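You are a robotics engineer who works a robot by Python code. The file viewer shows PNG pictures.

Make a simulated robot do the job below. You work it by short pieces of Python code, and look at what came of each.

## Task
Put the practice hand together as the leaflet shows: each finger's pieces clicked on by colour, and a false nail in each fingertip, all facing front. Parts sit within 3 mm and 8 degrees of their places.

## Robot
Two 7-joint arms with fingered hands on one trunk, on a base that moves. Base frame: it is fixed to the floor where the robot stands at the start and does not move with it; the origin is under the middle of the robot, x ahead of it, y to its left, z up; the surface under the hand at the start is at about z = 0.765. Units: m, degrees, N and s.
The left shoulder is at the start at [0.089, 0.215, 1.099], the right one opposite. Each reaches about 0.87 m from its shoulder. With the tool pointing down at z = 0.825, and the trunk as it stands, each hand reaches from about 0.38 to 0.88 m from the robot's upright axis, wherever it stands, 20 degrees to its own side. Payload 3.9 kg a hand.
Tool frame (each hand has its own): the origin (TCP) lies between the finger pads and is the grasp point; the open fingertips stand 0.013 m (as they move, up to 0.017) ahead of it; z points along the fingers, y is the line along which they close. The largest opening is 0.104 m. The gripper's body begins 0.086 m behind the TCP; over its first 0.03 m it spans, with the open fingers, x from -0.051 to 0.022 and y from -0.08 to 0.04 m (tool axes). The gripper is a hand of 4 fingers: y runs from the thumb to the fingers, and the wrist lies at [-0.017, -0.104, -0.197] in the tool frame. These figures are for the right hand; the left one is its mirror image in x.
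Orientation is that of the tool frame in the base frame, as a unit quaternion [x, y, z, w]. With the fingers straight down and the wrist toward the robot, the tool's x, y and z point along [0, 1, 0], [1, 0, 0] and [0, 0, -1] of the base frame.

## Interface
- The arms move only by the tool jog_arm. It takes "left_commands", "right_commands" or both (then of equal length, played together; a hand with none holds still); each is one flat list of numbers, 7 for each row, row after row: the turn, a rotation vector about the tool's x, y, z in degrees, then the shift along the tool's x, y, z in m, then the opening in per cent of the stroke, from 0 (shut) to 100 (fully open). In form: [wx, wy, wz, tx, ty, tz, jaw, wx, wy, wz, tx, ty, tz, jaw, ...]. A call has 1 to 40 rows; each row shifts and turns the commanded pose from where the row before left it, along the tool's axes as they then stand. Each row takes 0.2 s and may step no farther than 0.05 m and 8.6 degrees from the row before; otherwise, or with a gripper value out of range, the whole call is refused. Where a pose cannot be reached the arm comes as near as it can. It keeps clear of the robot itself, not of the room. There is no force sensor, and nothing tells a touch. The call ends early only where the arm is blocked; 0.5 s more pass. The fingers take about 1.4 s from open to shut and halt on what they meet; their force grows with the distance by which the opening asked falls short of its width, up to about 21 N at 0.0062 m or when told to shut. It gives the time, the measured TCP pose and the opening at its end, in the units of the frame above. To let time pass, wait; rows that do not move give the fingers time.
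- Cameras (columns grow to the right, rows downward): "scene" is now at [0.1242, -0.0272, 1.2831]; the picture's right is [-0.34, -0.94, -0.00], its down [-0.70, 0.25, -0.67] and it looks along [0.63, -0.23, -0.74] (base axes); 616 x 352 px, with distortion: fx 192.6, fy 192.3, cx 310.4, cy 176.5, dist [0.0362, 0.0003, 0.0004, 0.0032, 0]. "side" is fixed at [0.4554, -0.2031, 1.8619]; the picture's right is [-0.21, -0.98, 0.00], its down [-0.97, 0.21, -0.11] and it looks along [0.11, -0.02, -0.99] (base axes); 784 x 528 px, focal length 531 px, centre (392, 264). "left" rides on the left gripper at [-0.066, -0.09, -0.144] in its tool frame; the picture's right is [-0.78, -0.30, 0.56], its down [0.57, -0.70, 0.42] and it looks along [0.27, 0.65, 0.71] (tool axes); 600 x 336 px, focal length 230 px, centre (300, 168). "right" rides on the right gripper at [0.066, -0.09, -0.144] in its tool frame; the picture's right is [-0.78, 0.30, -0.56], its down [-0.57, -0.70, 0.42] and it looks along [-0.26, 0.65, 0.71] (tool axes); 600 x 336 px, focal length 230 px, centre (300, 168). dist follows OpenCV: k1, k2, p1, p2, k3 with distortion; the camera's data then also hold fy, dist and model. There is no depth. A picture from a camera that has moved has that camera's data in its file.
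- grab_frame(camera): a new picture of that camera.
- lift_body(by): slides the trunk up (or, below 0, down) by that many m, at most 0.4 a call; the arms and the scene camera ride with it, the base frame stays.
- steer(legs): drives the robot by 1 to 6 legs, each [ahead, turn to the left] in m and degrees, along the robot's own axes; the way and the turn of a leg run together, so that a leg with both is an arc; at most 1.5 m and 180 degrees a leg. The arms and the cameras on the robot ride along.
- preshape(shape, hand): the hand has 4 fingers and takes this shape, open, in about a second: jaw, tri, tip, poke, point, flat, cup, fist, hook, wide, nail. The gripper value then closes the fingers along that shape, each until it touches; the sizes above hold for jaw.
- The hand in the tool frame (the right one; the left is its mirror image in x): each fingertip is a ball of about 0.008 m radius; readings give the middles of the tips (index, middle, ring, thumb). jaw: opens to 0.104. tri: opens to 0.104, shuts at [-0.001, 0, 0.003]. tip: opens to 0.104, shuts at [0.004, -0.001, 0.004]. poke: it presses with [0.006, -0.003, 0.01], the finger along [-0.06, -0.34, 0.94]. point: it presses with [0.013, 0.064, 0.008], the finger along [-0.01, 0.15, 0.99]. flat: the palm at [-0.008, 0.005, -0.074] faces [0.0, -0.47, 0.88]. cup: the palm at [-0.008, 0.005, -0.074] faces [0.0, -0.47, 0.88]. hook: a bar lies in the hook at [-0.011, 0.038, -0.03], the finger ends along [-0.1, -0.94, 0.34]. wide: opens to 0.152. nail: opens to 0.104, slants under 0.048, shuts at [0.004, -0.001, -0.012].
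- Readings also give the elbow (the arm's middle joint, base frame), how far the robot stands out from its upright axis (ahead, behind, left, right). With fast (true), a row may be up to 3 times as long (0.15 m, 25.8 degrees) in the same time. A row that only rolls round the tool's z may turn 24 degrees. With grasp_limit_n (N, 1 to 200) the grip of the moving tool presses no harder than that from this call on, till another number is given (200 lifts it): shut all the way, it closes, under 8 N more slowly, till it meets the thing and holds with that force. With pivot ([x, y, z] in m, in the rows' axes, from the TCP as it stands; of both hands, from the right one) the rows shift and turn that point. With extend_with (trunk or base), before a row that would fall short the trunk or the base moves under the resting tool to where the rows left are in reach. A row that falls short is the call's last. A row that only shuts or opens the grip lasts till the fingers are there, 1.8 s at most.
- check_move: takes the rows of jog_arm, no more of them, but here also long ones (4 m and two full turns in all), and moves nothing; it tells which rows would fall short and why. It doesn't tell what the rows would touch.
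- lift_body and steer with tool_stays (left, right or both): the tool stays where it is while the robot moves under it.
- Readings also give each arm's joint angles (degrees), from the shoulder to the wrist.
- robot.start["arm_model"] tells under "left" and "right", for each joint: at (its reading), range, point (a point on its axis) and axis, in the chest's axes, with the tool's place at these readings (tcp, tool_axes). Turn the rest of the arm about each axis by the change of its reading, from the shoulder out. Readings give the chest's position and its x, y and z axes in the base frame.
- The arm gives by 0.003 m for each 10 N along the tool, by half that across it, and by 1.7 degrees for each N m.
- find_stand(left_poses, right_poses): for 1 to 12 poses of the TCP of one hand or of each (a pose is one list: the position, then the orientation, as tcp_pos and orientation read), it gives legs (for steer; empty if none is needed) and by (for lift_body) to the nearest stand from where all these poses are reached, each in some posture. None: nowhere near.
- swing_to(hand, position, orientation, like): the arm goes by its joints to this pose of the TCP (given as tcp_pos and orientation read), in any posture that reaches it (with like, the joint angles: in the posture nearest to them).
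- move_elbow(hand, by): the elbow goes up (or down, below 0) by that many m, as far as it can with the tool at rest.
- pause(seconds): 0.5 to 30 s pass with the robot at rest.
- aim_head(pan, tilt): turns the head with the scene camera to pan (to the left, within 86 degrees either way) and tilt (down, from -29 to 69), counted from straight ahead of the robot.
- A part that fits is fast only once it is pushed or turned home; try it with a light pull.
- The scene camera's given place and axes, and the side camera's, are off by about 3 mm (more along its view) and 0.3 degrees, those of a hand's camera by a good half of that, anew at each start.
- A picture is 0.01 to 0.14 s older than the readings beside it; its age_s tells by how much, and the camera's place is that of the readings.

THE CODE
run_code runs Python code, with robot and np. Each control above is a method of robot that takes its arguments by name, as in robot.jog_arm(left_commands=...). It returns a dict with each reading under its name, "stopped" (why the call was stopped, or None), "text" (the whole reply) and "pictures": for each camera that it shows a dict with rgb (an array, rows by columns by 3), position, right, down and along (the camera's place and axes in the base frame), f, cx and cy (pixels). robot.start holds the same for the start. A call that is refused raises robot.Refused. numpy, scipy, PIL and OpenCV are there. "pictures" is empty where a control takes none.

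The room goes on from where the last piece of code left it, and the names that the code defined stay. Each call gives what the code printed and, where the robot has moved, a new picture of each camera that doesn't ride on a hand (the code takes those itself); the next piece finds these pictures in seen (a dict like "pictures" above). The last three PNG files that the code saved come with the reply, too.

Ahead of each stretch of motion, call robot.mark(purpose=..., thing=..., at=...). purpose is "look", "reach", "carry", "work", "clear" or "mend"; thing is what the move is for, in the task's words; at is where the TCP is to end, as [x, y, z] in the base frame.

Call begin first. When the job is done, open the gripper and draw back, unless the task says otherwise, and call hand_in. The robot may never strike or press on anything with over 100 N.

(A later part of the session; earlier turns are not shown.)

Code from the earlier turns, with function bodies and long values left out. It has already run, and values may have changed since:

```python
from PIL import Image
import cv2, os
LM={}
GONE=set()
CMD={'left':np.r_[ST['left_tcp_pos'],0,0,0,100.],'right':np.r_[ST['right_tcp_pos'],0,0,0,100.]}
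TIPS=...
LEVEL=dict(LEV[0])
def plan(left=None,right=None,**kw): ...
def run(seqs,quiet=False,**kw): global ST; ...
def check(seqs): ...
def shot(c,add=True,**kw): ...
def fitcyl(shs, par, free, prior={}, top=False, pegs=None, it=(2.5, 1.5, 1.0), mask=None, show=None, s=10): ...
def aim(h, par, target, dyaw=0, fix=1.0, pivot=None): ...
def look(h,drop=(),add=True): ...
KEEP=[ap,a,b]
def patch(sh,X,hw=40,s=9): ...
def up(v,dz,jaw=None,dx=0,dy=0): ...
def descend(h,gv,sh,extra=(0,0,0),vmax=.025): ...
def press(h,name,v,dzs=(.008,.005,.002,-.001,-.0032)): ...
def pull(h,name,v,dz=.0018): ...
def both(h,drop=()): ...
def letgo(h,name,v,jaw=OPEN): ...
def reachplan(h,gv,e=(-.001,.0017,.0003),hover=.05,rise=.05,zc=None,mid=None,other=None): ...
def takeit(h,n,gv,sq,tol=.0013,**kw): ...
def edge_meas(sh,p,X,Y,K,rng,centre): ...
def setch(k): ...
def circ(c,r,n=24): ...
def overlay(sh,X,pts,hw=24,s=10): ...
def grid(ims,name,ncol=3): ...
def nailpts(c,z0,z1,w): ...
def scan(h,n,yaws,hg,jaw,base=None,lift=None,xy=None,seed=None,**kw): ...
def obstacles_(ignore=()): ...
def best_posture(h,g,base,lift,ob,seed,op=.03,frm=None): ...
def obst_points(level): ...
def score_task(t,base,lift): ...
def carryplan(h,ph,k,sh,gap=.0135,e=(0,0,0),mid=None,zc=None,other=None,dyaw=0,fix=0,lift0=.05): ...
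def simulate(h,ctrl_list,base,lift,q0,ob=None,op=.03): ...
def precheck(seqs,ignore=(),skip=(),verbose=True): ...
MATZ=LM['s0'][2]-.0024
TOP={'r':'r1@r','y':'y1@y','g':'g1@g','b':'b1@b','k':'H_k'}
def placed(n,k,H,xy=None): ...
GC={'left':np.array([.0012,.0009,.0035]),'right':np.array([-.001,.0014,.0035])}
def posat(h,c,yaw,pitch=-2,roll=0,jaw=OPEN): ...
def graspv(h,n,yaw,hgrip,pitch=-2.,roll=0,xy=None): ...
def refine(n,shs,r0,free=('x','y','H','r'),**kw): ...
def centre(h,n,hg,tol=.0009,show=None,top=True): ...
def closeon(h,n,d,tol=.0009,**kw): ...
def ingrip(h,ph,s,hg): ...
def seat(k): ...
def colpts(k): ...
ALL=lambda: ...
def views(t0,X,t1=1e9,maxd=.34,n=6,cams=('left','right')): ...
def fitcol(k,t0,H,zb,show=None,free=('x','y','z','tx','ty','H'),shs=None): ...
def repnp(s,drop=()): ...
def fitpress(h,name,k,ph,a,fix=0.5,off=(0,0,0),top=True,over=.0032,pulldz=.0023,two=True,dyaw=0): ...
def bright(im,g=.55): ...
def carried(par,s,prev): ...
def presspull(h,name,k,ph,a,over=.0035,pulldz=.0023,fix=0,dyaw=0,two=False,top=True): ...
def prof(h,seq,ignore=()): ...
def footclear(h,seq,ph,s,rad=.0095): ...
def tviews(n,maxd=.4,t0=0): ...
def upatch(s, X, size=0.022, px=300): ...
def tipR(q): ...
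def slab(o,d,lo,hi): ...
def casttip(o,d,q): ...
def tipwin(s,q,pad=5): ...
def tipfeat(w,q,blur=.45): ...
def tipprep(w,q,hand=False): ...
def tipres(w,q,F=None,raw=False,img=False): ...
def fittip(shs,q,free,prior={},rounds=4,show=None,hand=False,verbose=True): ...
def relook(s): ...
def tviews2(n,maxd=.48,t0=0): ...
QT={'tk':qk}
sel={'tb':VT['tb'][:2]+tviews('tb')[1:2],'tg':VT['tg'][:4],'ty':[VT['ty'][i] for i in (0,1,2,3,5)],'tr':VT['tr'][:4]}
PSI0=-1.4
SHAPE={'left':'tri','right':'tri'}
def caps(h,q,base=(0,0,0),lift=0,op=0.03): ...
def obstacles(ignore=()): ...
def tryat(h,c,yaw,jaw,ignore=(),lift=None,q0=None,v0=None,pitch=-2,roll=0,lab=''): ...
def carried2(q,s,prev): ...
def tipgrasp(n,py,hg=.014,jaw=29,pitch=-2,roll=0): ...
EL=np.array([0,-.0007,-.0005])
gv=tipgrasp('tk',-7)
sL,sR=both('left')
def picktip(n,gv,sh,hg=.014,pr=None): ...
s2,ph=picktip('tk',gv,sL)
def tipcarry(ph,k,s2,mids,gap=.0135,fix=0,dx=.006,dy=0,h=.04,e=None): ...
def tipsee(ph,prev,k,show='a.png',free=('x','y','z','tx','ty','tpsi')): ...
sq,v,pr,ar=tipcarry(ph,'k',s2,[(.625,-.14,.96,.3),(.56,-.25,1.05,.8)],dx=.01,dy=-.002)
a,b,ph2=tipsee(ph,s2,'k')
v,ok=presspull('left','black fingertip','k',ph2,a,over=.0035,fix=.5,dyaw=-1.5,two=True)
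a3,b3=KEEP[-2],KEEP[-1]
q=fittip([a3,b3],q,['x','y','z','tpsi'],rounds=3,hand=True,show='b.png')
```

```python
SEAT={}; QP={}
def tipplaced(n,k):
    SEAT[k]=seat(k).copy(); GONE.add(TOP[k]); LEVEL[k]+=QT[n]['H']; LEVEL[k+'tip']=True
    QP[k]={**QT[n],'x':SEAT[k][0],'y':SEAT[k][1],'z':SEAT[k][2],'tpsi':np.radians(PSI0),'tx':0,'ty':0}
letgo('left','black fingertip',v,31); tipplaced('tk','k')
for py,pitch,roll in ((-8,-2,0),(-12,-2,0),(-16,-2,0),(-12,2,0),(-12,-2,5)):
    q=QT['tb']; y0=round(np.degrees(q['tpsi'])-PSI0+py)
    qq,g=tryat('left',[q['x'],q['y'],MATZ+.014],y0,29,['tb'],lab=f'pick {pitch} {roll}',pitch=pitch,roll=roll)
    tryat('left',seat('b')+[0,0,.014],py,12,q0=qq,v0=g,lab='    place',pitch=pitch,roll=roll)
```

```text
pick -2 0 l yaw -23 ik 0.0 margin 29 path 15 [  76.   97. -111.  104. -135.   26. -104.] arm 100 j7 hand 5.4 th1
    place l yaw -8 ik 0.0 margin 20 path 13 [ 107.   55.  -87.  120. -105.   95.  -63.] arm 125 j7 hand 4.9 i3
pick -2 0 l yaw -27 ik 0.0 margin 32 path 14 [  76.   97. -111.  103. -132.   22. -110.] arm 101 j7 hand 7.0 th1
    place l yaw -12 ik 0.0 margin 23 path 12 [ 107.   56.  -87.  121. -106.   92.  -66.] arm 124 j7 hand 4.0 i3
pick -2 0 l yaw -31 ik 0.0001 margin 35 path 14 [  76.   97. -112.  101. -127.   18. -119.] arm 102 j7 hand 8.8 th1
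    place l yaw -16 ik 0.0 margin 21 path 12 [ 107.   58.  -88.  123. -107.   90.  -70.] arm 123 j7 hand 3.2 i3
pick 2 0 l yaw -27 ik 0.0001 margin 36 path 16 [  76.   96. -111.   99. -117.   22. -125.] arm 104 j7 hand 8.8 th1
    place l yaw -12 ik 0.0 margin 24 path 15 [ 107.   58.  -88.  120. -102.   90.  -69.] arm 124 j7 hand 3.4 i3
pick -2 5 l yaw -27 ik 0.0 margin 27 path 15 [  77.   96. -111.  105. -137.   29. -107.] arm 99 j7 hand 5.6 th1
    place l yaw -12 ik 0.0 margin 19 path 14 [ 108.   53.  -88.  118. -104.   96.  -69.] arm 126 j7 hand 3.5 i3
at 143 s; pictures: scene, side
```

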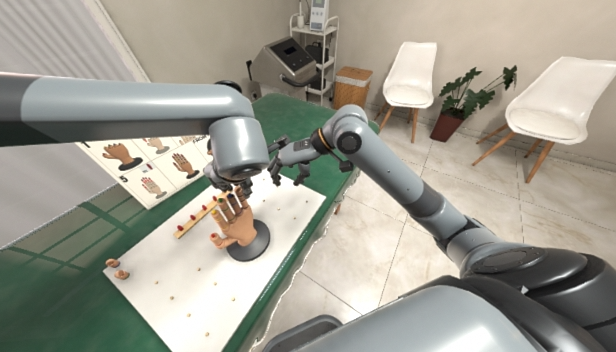

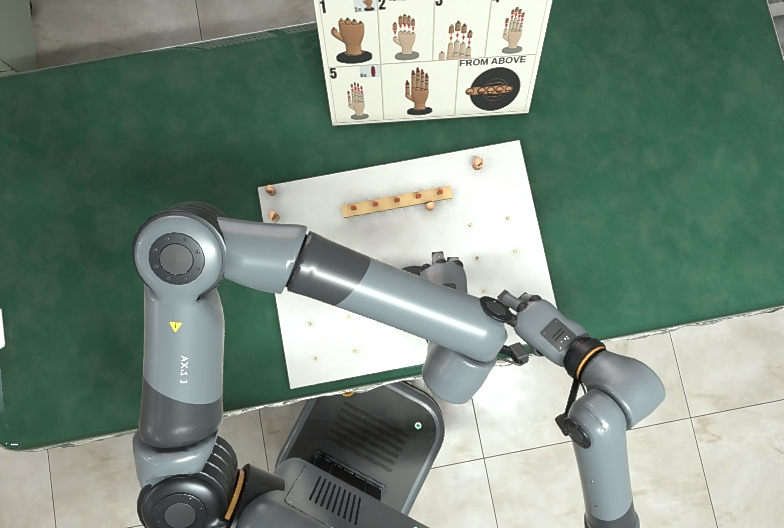

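```python
gv=tipgrasp('tb',-8); hv=up(gv,.05); hv[:3]-=EL
c=CMD['left']
sq=plan(left=[up(c,.04),[.53,-.285,1.065,-6,-2,0,31],[.65,-.16,1.02,-12,-2,0,30],[.755,-.035,.915,-21,-2,0,29],hv]); precheck(sq); pr=prof('left',np.vstack([sq['left'],gv]),['tb']); check(sq)
assert min(pr)>=4
robot.mark(purpose='reach',thing='blue fingertip',at=[float(x) for x in gv[:3]])
run(sq)
sL,sR=both('left')
Image.fromarray(np.vstack([cv2.resize(bright(x['p']['rgb'],.75),None,fx=2,fy=2,interpolation=cv2.INTER_LANCZOS4) for x in (sL,sR)])).save('b.png')
q=fittip([sL],QT['tb'],['x','y','tpsi'],rounds=3,hand=True)
q=fittip([sL]+sel['tb'],q,['x','y','tpsi','H','r','dl','u0'],rounds=3,hand=True,show='a.png')
qk2=fittip([sR],QP['k'],['x','y','z','tpsi'],prior={'x':(.4927,.0003),'y':(-.3013,.0003)},rounds=3,show='c.png')
```

```text
rows 45 clear {'left': (np.float64(0.007), 'th2', 2)} arms (np.float64(0.052), 'th1', 0) ikerr {'left': np.float64(0.0002)} {'left': [79.0, 104.0, -108.0, 108.0, -122.0, 28.0, -118.0]}
7:th2 7:th2 17:th2 29:th2 37:th2 63:th1 90:th1 110:m1 89:m1 79:m1 79:m1 79:i1 53:th2 39:th2 35:th2 6:th1 | joint margin 17
['every row is in reach']
t 146.6 chest [0.1123, -0.0393, 1.1723]
left cmd [0.7716, -0.0208, 0.8493, -23.3013, -2.0, 0.0, 29.0] meas-cmd mm [ 2.2 -1.   0.7] deg [-0.05 -0.22  0.05] w 0.0313 q [75.0, 104.0, -103.6, 107.4, -122.5, 28.6, -118.7]
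   tips [[-0.0093, 0.0229, 0.0046], [0.0109, 0.0229, 0.0038], [0.0308, -0.007, -0.054], [-0.0002, -0.0241, 0.0026]]
left 2 marks left tcp [ 0.7714 -0.0213  0.8499] d [0.01 0.02 0.  ] [ 0.2 -0.1 -0.3] vision-cmd [-0.2 -0.5  0.6] [ 0.04 -0.21  0.05]
right 14 marks right tcp [ 0.4198 -0.4015  0.9767] d [0.07 0.08 0.06] [-1.2 -0.1 -0.9] vision-cmd [-0.2 -1.5  1.7] [-0.2   0.16 -0.14]
tip {'x': 772.8, 'y': -20.6, 'z': 781.3, 'tx': 0.0, 'ty': 0.0, 'tpsi': -15.8, 'r': 8.7, 'H': 31.2, 'hd': 0.0, 'dl': 11.8, 'u0': 3.7, 'ts': 2.8, 'ws': 10.2, 'hr': 3.7} sd {'x': 0.02, 'y': 0.03, 'tpsi': 0.52} sg [np.float64(7.3)]
tip {'x': 772.9, 'y': -20.7, 'z': 781.3, 'tx': 0.0, 'ty': 0.0, 'tpsi': -16.6, 'r': 8.8, 'H': 31.1, 'hd': 0.0, 'dl': 11.9, 'u0': 3.6, 'ts': 2.8, 'ws': 10.2, 'hr': 3.7} sd {'x': 0.03, 'y': 0.02, 'tpsi': 0.43, 'H': 0.05, 'r': 0.02, 'dl': 0.09, 'u0': 0.05} sg [np.float64(7.2), np.float64(5.8), np.float64(9.7), np.float64(7.4)]
tip {'x': 492.7, 'y': -301.2, 'z': 984.6, 'tx': 0.0, 'ty': 0.0, 'tpsi': -0.1, 'r': 8.6, 'H': 29.1, 'hd': 0.0, 'dl': 10.2, 'u0': 3.3, 'ts': 2.8, 'ws': 10.2, 'hr': 3.7} sd {'x': 0.08, 'y': 0.06, 'z': 0.05, 'tpsi': 1.0} sg [np.float64(8.8)]
at 147 s; pictures: scene, side, b.png, a.png, c.png
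```

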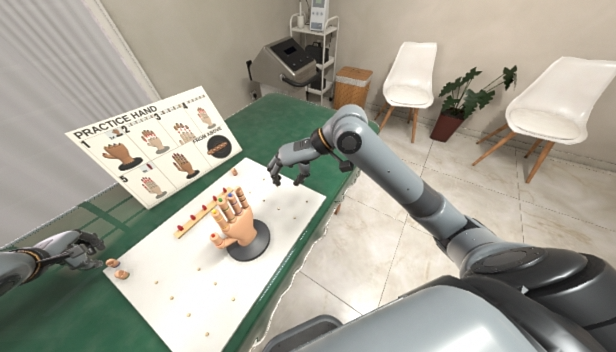

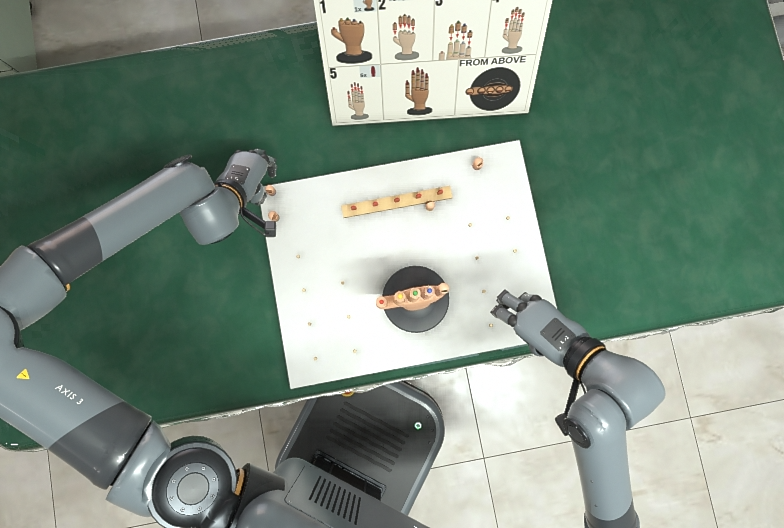

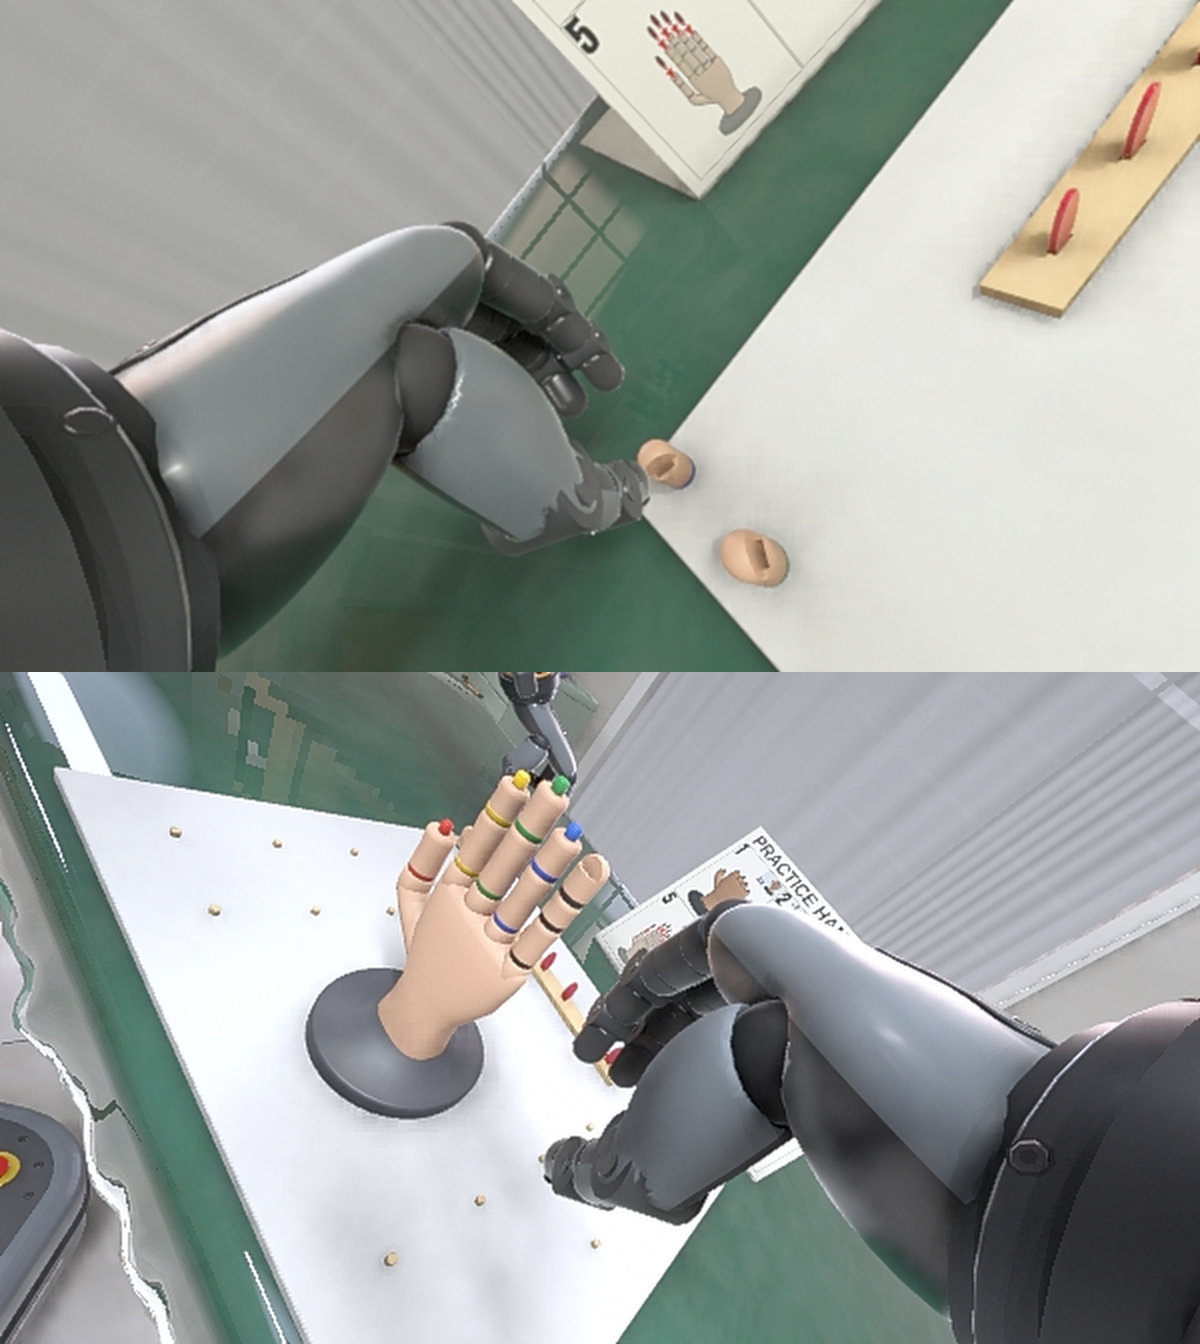

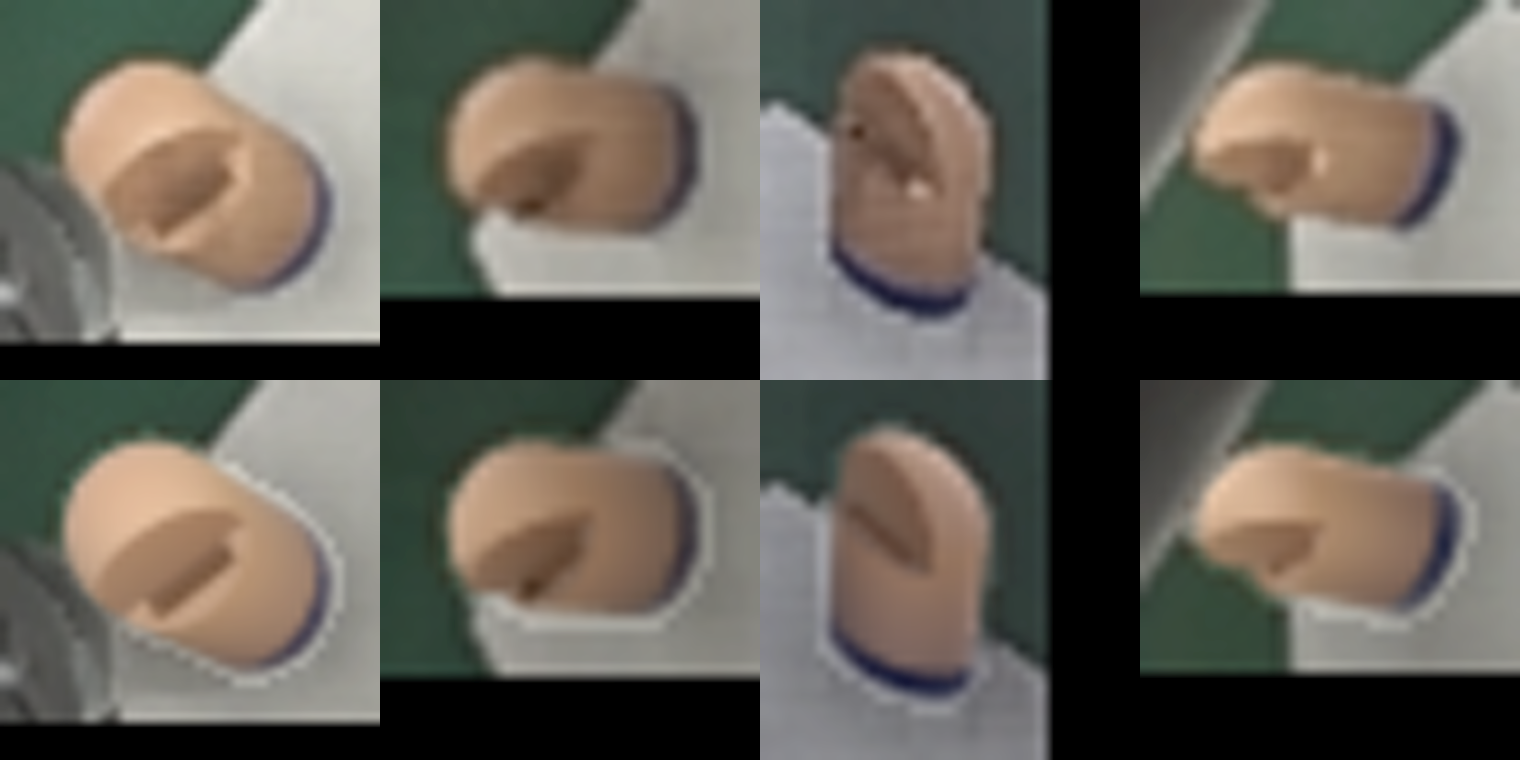

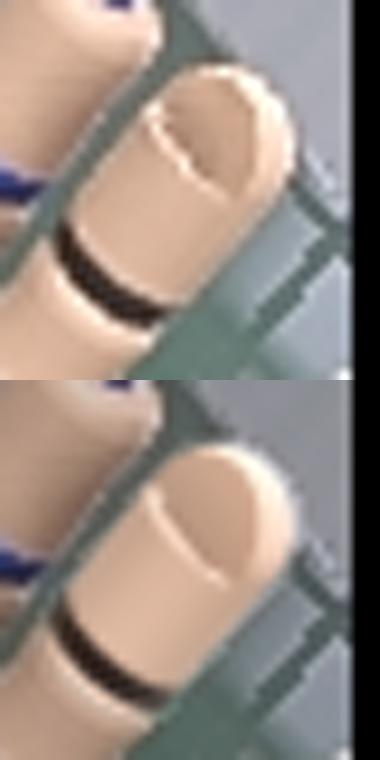

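```python
QT['tb']=q
QP['k']=fittip([sR],qk2,['x','y','z','tpsi','H','hr','dl','r'],prior={'x':(.4927,.0003),'y':(-.3013,.0003)},rounds=3)
QT['tg']=fittip([sL]+sel['tg'][:3],QT['tg'],['x','y','tpsi','H','r','dl','u0','ts','ws'],rounds=3,show='c.png')
gv=tipgrasp('tb',-8)
s2,ph=picktip('tb',gv,sL)
```

```text
tip {'x': 492.8, 'y': -301.2, 'z': 984.5, 'tx': 0.0, 'ty': 0.0, 'tpsi': -1.2, 'r': 8.7, 'H': 29.0, 'hd': 0.0, 'dl': 9.8, 'u0': 3.3, 'ts': 2.8, 'ws': 10.2, 'hr': 3.8} sd {'x': 0.08, 'y': 0.05, 'z': 0.06, 'tpsi': 0.92, 'H': 0.07, 'hr': 0.06, 'dl': 0.09, 'r': 0.05} sg [np.float64(8.0)]
tip {'x': 718.2, 'y': -17.0, 'z': 781.3, 'tx': 0.0, 'ty': 0.0, 'tpsi': 52.5, 'r': 9.1, 'H': 33.1, 'hd': 0.0, 'dl': 13.6, 'u0': 3.5, 'ts': 2.9, 'ws': 10.5, 'hr': 3.7} sd {'x': 0.02, 'y': 0.02, 'tpsi': 0.28, 'H': 0.05, 'r': 0.02, 'dl': 0.09, 'u0': 0.04, 'ts': 0.04, 'ws': 0.06} sg [np.float64(5.6), np.float64(5.5), np.float64(9.1), np.float64(5.6)]
32:th2 24:th2 15:th2 7:th1 6:th1 | joint margin 30
left 1 marks left tcp [ 0.772  -0.0222  0.798 ] d [-0.01  0.03  0.02] [ 0.7  0.4 -0.5] vision-cmd [ 0.2 -1.3 -0.2] [ 0.04 -0.2  -0.04]
tip {'x': 772.7, 'y': -20.7, 'z': 781.3, 'tx': 0.0, 'ty': 0.0, 'tpsi': -16.0, 'r': 8.8, 'H': 31.1, 'hd': 0.0, 'dl': 11.9, 'u0': 3.6, 'ts': 2.8, 'ws': 10.2, 'hr': 3.7} sd {'x': 0.02, 'y': 0.03, 'tpsi': 0.41} sg [np.float64(7.6)]
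piece - grip centre mm [-0.7  0.8  0.8]
t 149.8 chest [0.1117, -0.0398, 1.1762]
left cmd [0.771, -0.0201, 0.7982, -23.1912, -2.0, 0.0, 0.0] meas-cmd mm [1.2 0.5 0.4] deg [-0.05 -0.22 -0.06] w 0.0091 q [72.1, 96.6, -106.7, 103.7, -135.6, 26.1, -104.1]
   tips [[-0.0082, 0.0101, 0.0037], [0.0107, 0.0092, 0.0031], [0.0301, -0.0069, -0.0591], [0.0005, -0.0129, 0.0019]]
left 1 marks left tcp [ 0.7712 -0.0206  0.7974] d [-0.    0.01  0.01] [ 0.2  0.1 -0.1] vision-cmd [ 0.2 -0.5 -0.7] [-0.03 -0.15 -0.06]
tip {'x': 772.0, 'y': -19.0, 'z': 781.2, 'tx': 0.6, 'ty': -0.6, 'tpsi': -15.7, 'r': 8.8, 'H': 31.1, 'hd': 0.0, 'dl': 11.9, 'u0': 3.6, 'ts': 2.8, 'ws': 10.2, 'hr': 3.7} sd {'x': 0.11, 'y': 0.06, 'z': 0.12, 'tx': 0.2, 'ty': 0.18, 'tpsi': 0.46} sg [np.float64(7.2)]
in tool [ 1.6 -0.1  2.3]
at 150 s; pictures: scene, side, c.png, a.png
```

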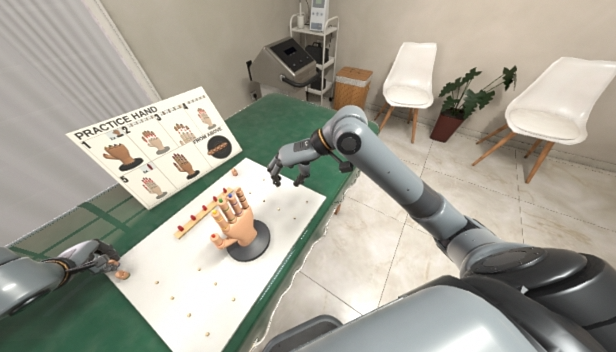

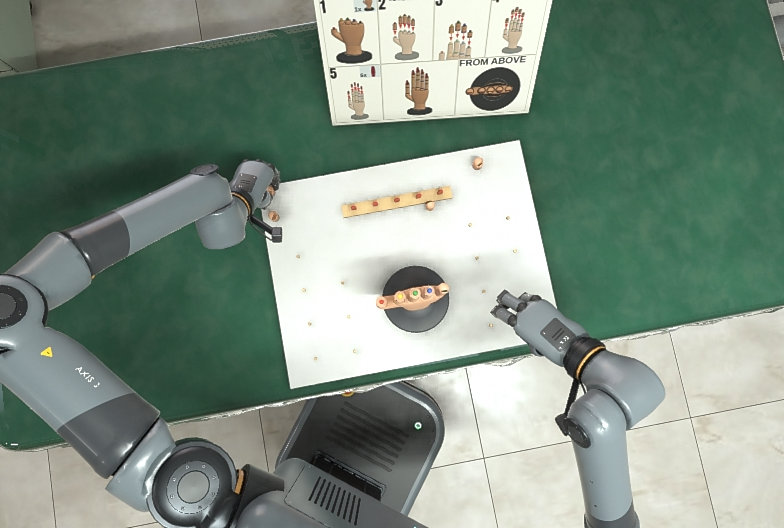

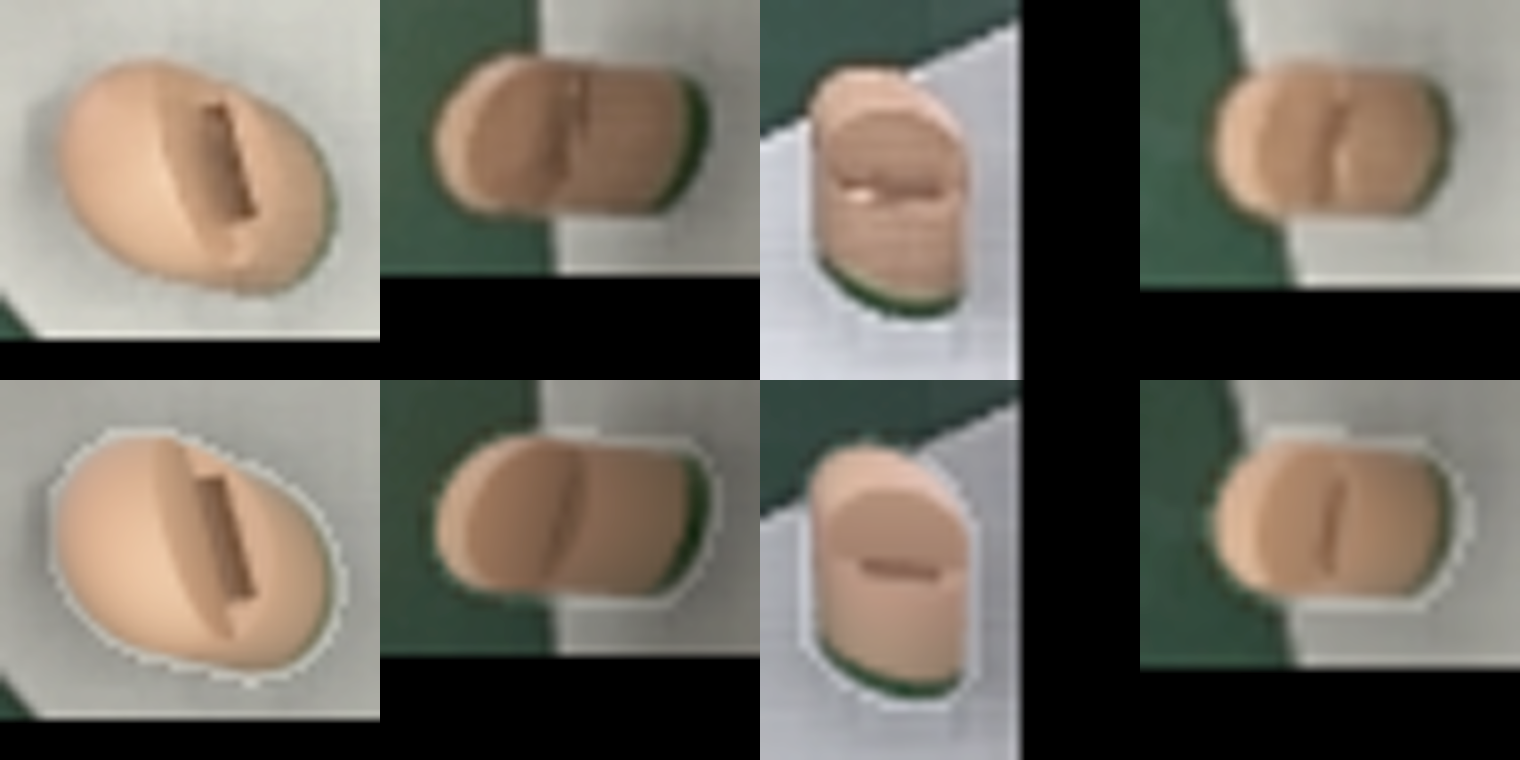

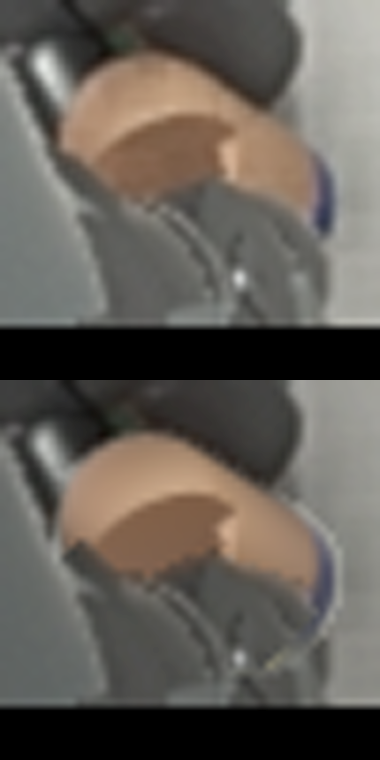

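```python
sq,v,pr,ar=tipcarry(ph,'b',s2,[(.745,-.05,.93,.2),(.64,-.17,1.04,.6),(.55,-.258,1.078,.9)],dx=.008,dy=0,h=.034,e=np.array([-.0006,0,0]))
assert pr>=2 and ar>.025
robot.mark(purpose='carry',thing='blue fingertip',at=[float(x) for x in v[:3]])
run(sq)
a,b,ph2=tipsee(ph,s2,'b')
Image.fromarray(bright(np.hstack([patch(x,seat('b')+[0,0,.015],40,9) for x in (a,b)]),.75)).save('b.png')
```

```text
rows 48 clear {'left': (np.float64(0.0114), 'th1', 0)} arms (np.float64(0.083), 'cam', 47) ikerr {'left': np.float64(0.0002)} {'left': [107.0, 56.0, -86.0, 120.0, -105.0, 95.0, -65.0]}
11:th1 17:th1 29:th2 53:th2 82:i1 82:m1 82:m1 91:m1 112:m1 112:th1 88:th1 63:th2 45:th2 30:th2 17:m3 13:m3 3:th2 | joint margin 17
foot clearance [35, 34, 34, 50, 80, 112, 126, 137, 152, 122, 96, 67, 44, 23, 11, 5]
['every row is in reach']
t 153.4 chest [0.1111, -0.0394, 1.174]
left cmd [0.4936, -0.2791, 1.035, -8.8563, -2.0, -0.0, 0.0] meas-cmd mm [0.7 1.4 0.5] deg [-0.1  -0.19 -0.07] w 0.008 q [108.1, 56.2, -86.6, 120.2, -103.9, 94.7, -65.1]
   tips [[-0.0082, 0.0101, 0.0037], [0.0107, 0.0092, 0.0031], [0.0302, -0.0052, -0.0643], [0.0005, -0.0129, 0.0019]]
left 12 marks left tcp [ 0.493  -0.2787  1.0358] d [-0.01  0.    0.09] [-0.4 -0.6  0.2] vision-cmd [-0.6  0.3  0.9] [-0.16 -0.07 -0.14]
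right 15 marks right tcp [ 0.4198 -0.4018  0.9765] d [0.09 0.07 0.08] [-1.2  0.2 -0.8] vision-cmd [-0.2 -1.8  1.5] [-0.16  0.14 -0.12]
pred [ 493.3 -277.  1019.6    0.6   -0.4   -1.5]
tip {'x': 493.4, 'y': -276.5, 'z': 1018.9, 'tx': 2.6, 'ty': 1.7, 'tpsi': -1.2, 'r': 8.8, 'H': 31.1, 'hd': 0.0, 'dl': 11.9, 'u0': 3.6, 'ts': 2.8, 'ws': 10.2, 'hr': 3.7} sd {'x': 0.08, 'y': 0.05, 'z': 0.06, 'tx': 0.18, 'ty': 0.21, 'tpsi': 0.48} sg [np.float64(7.4), np.float64(10.4)]
in tool [1.7 0.4 3. ]
seat [ 493.3 -277.3 1005.2]
at 153 s; pictures: scene, side, a.png, b.png
```

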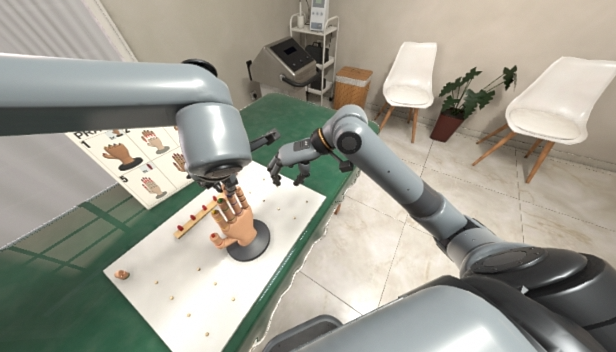

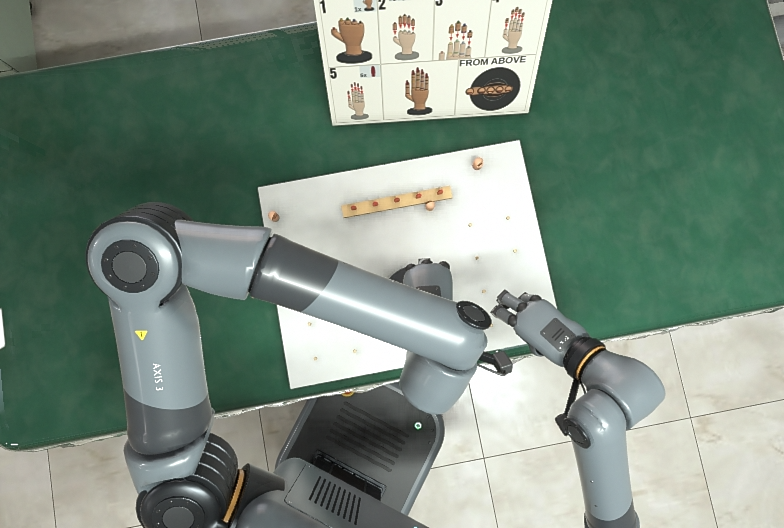

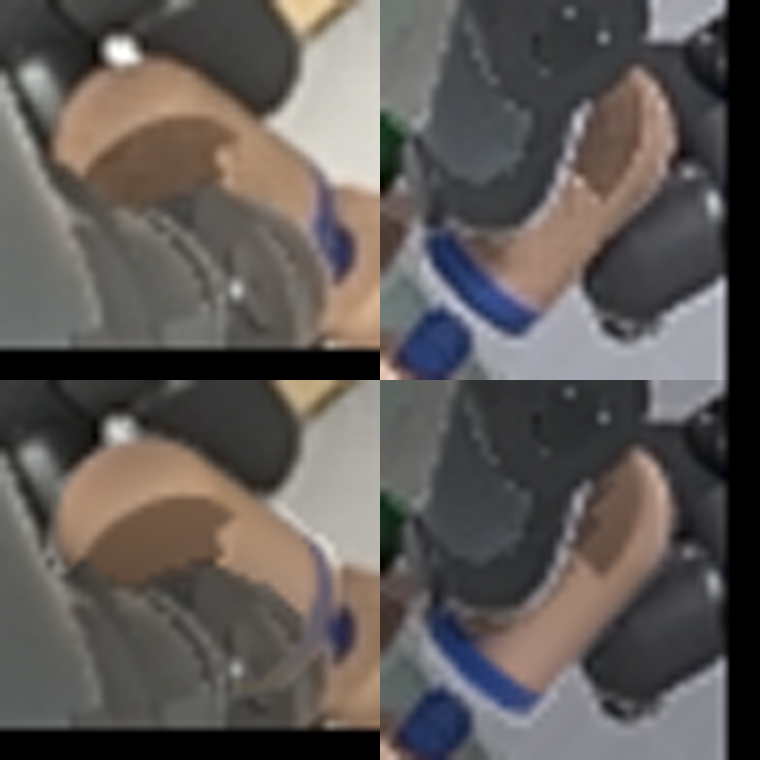

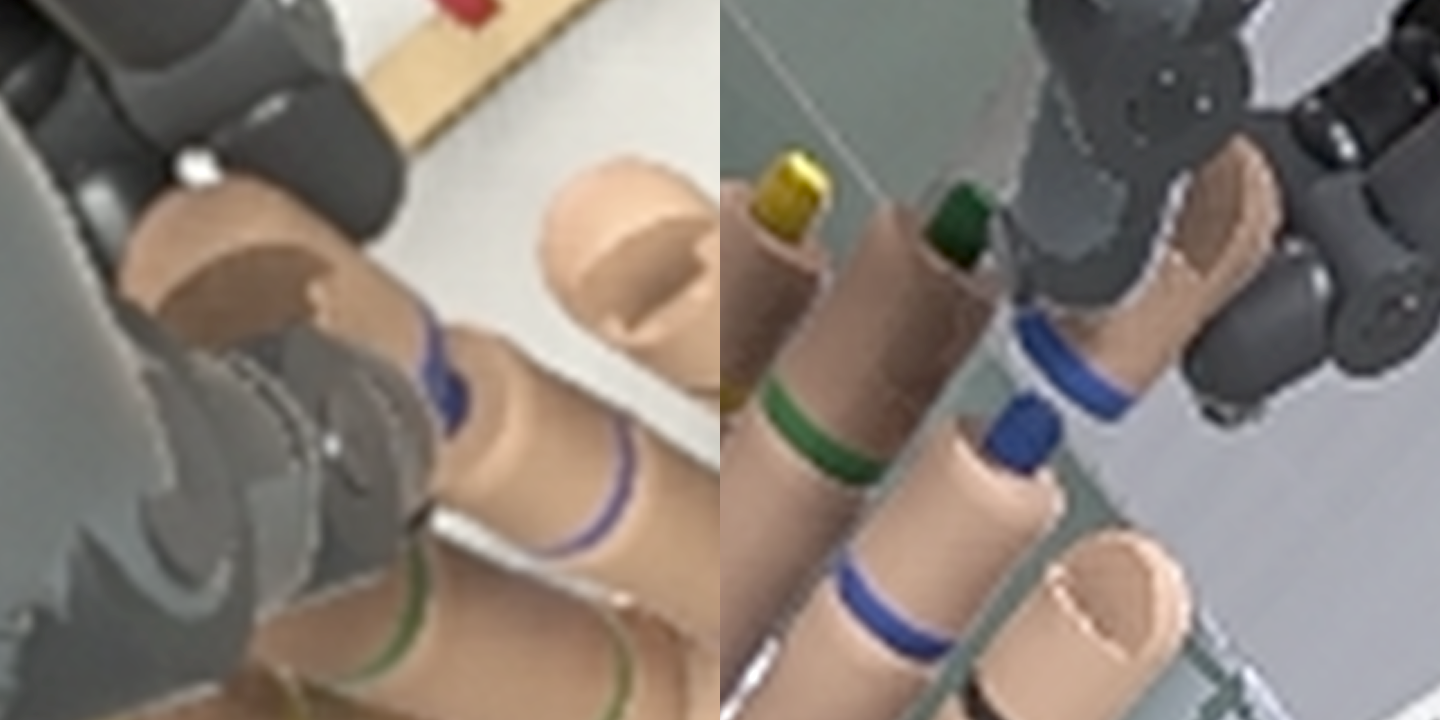

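```python
aK=a
v,ok=presspull('left','blue fingertip','b',ph2,a,over=.0033,fix=.6,dyaw=0,two=True)
a3,b3=KEEP[-2],KEEP[-1]
q=carried2(ph2,a3,a); q.pop('tcp'); q.update(x=seat('b')[0],y=seat('b')[1],z=seat('b')[2],tx=0,ty=0)
q=fittip([a3,b3],q,['x','y','z','tpsi'],rounds=3,hand=True)
QP['k']=fittip([a,b,sR],QP['k'],['x','y','z','tpsi','H','dl','u0','ts','ws'],rounds=3,show='b.png')
```

```text
left 12 marks left tcp [ 0.4932 -0.2789  1.0227] d [-0.02  0.09  0.06] [-0.9  0.  -0.2] vision-cmd [-0.   0.6  4.7] [-0.15 -0.08 -0.06]
foot by the hand [ 493.9 -277.1 1005.7] seat [ 493.3 -277.3 1005.2] arm gave 3.8
right 14 marks right tcp [ 0.4189 -0.4005  0.9772] d [ 0.04  0.04 -0.07] [0.1 0.2 0.2] vision-cmd [-1.1 -0.5  2.2] [-0.25  0.05 -0.15]
left 12 marks left tcp [ 0.4935 -0.2786  1.0238] d [0.03 0.03 0.04] [-0.9 -0.1 -0.3] vision-cmd [ 0.3  0.8 -0.6] [ 0.05  0.18 -0.12]
under the pull mm: hand rose 1.11 arm held back 1.49
right 15 marks right tcp [ 0.4196 -0.4016  0.9769] d [ 0.06 -0.07 -0.02] [-0.2 -0.3 -1.3] vision-cmd [-0.4 -1.6  1.9] [-0.19  0.07 -0.17]
OK
tip {'x': 493.7, 'y': -277.3, 'z': 1006.6, 'tx': 0.0, 'ty': 0.0, 'tpsi': 0.7, 'r': 8.8, 'H': 31.1, 'hd': 0.0, 'dl': 11.9, 'u0': 3.6, 'ts': 2.8, 'ws': 10.2, 'hr': 3.7} sd {'x': 0.06, 'y': 0.03, 'z': 0.06, 'tpsi': 0.5} sg [np.float64(8.6), np.float64(13.2)]
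tip {'x': 493.0, 'y': -301.1, 'z': 984.4, 'tx': 0.0, 'ty': 0.0, 'tpsi': -1.4, 'r': 8.7, 'H': 29.0, 'hd': 0.0, 'dl': 9.7, 'u0': 3.3, 'ts': 2.8, 'ws': 9.9, 'hr': 3.8} sd {'x': 0.03, 'y': 0.02, 'z': 0.03, 'tpsi': 0.36, 'H': 0.05, 'dl': 0.06, 'u0': 0.05, 'ts': 0.07, 'ws': 0.14} sg [np.float64(6.4), np.float64(8.1), np.float64(8.0)]
at 156 s; pictures: scene, side, a.png, b.png
```

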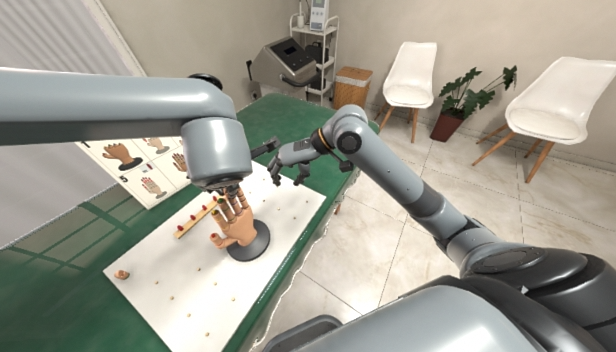

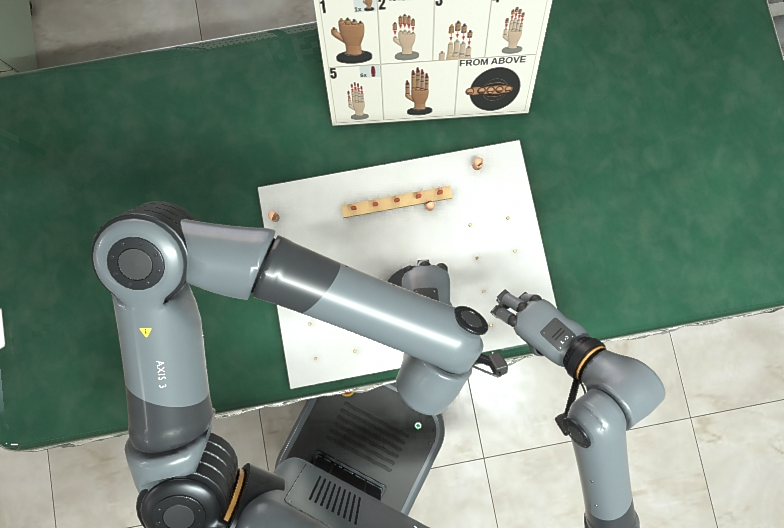

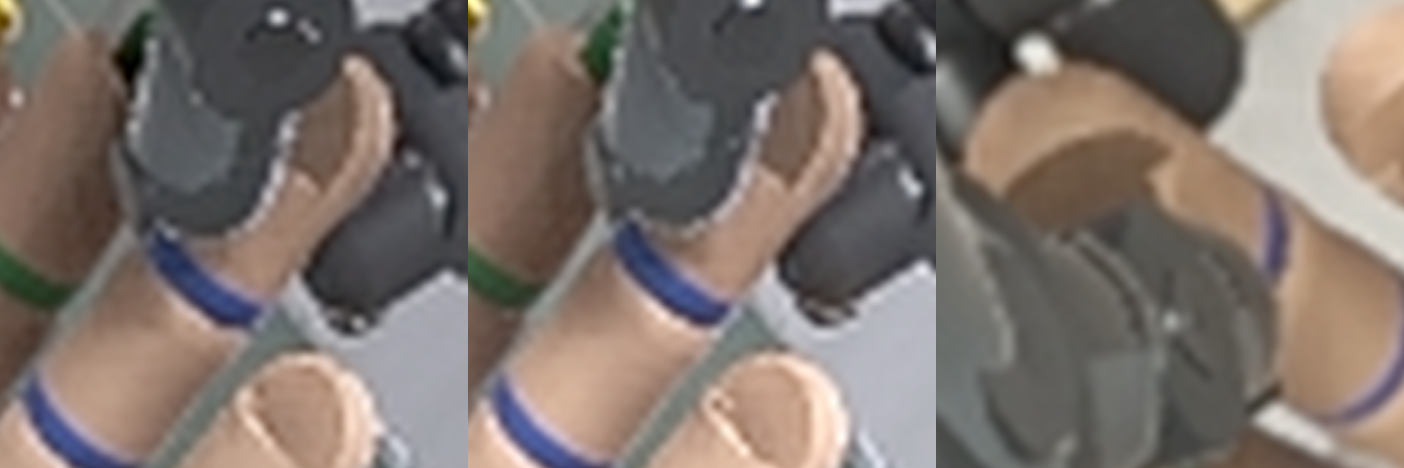

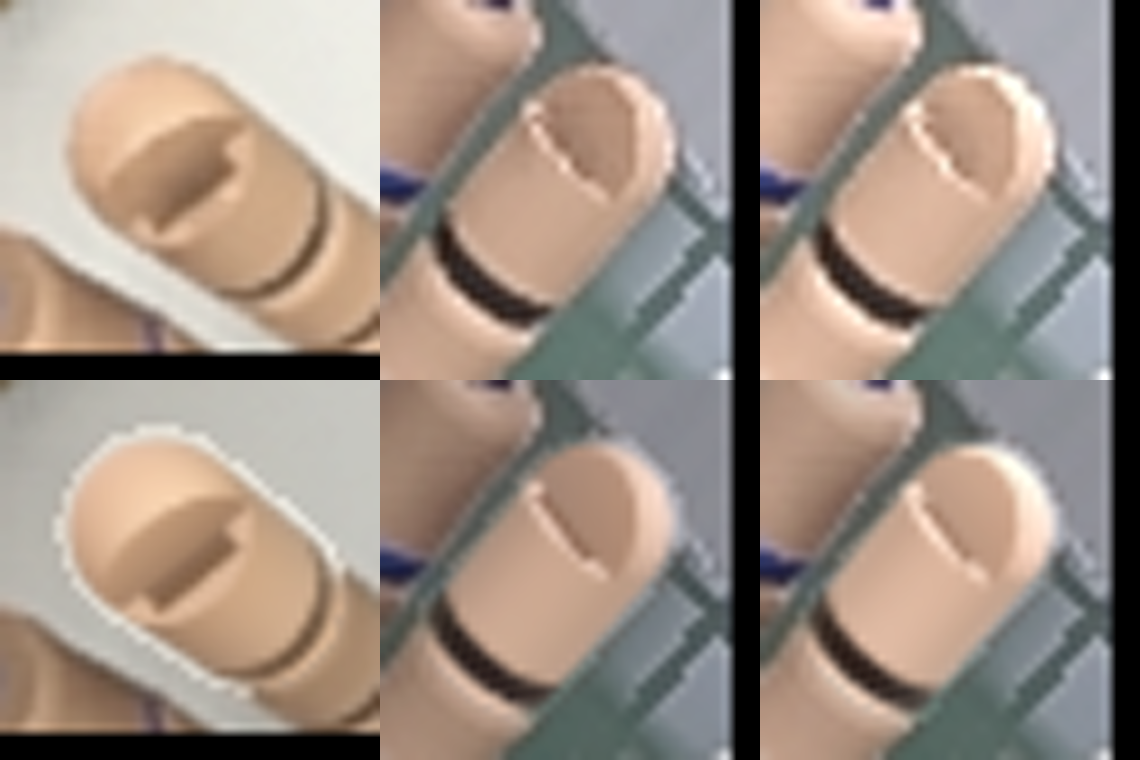

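```python
letgo('left','blue fingertip',v,31); tipplaced('tb','b'); SEAT['b'][2]+=.0012; SEAT['k']=np.array([.493,-.3011,.9844]); LEVEL['b']+=.001; LEVEL['k']+=.001
SHAPE['left']='tip'; GCtri=GC['left'].copy(); GC['left']=np.array([-.005,-.001,.0035])
q=QT['ty']
for y0,pitch,roll in ((0,-2,0),(4,-2,0),(8,-2,0),(4,3,0),(4,-2,-5),(4,-2,5)):
    qq,g=tryat('left',[q['x'],q['y'],MATZ+.016],y0,27,['ty'],lab=f'pick {pitch} {roll}',pitch=pitch,roll=roll)
    tryat('left',seat('y')+[0,0,.016],y0+165,14,q0=qq,v0=g,lab='    place',pitch=pitch,roll=roll)
vs=[s for s in tviews2('ty',.45)]; print(len(vs))
grid([upatch(s,np.r_[TIPS['ty'],MATZ+.016],.03,300) for s in vs[:15]]+[upatch(shot('side',add=False),np.r_[TIPS['ty'],MATZ+.016],.03,300)],'a.png',4)
```

```text
pick -2 0 l yaw 0 ik 0.0 margin 39 path 21 [  84.   41. -100.   79. -125.   70.  -70.] arm 17 wrist hand 4.5 m1
    place l yaw 165 ik 0.0 margin 30 path 3 [ 101.   62. -105.   96.  -34.   85.   63.] arm 105 j7 hand 4.0 th2
pick -2 0 l yaw 4 ik 0.0 margin 41 path 21 [  84.   39. -100.   78. -123.   73.  -68.] arm 18 wrist hand 4.1 m1
    place l yaw 169 ik 0.0 margin 32 path 3 [ 101.   63. -105.   97.  -34.   83.   66.] arm 106 j7 hand 4.9 th2
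pick -2 0 l yaw 8 ik 0.0 margin 40 path 21 [  84.   38. -100.   76. -122.   75.  -65.] arm 19 wrist hand 4.0 m1
    place l yaw 173 ik 0.0 margin 34 path 3 [ 101.   65. -105.   98.  -33.   81.   69.] arm 108 j7 hand 5.9 th2
pick 3 0 l yaw 4 ik 0.0 margin 45 path 21 [  83.   41.  -98.   76. -119.   70.  -73.] arm 34 wrist hand 2.3 m1
    place l yaw 169 ik 0.0 margin 30 path 3 [ 93.  64. -92.  99. -44.  85.  73.] arm 106 j7 hand 5.3 th2
pick -2 -5 l yaw 4 ik 0.0 margin 37 path 21 [  83.   42. -100.   82. -127.   70.  -63.] arm 14 wrist hand 2.6 m1
    place l yaw 169 ik 0.0 margin 29 path 3 [ 101.   60. -105.   94.  -34.   86.   69.] arm 102 j7 hand 4.7 th2
pick -2 5 l yaw 4 ik 0.0 margin 39 path 21 [  84.   36. -100.   73. -121.   76.  -73.] arm 25 wrist hand 5.8 m1
    place l yaw 169 ik 0.0 margin 36 path 3 [ 102.   67. -106.  100.  -32.   79.   62.] arm 110 j7 hand 5.2 th2
14
at 158 s; pictures: scene, side, a.png
```

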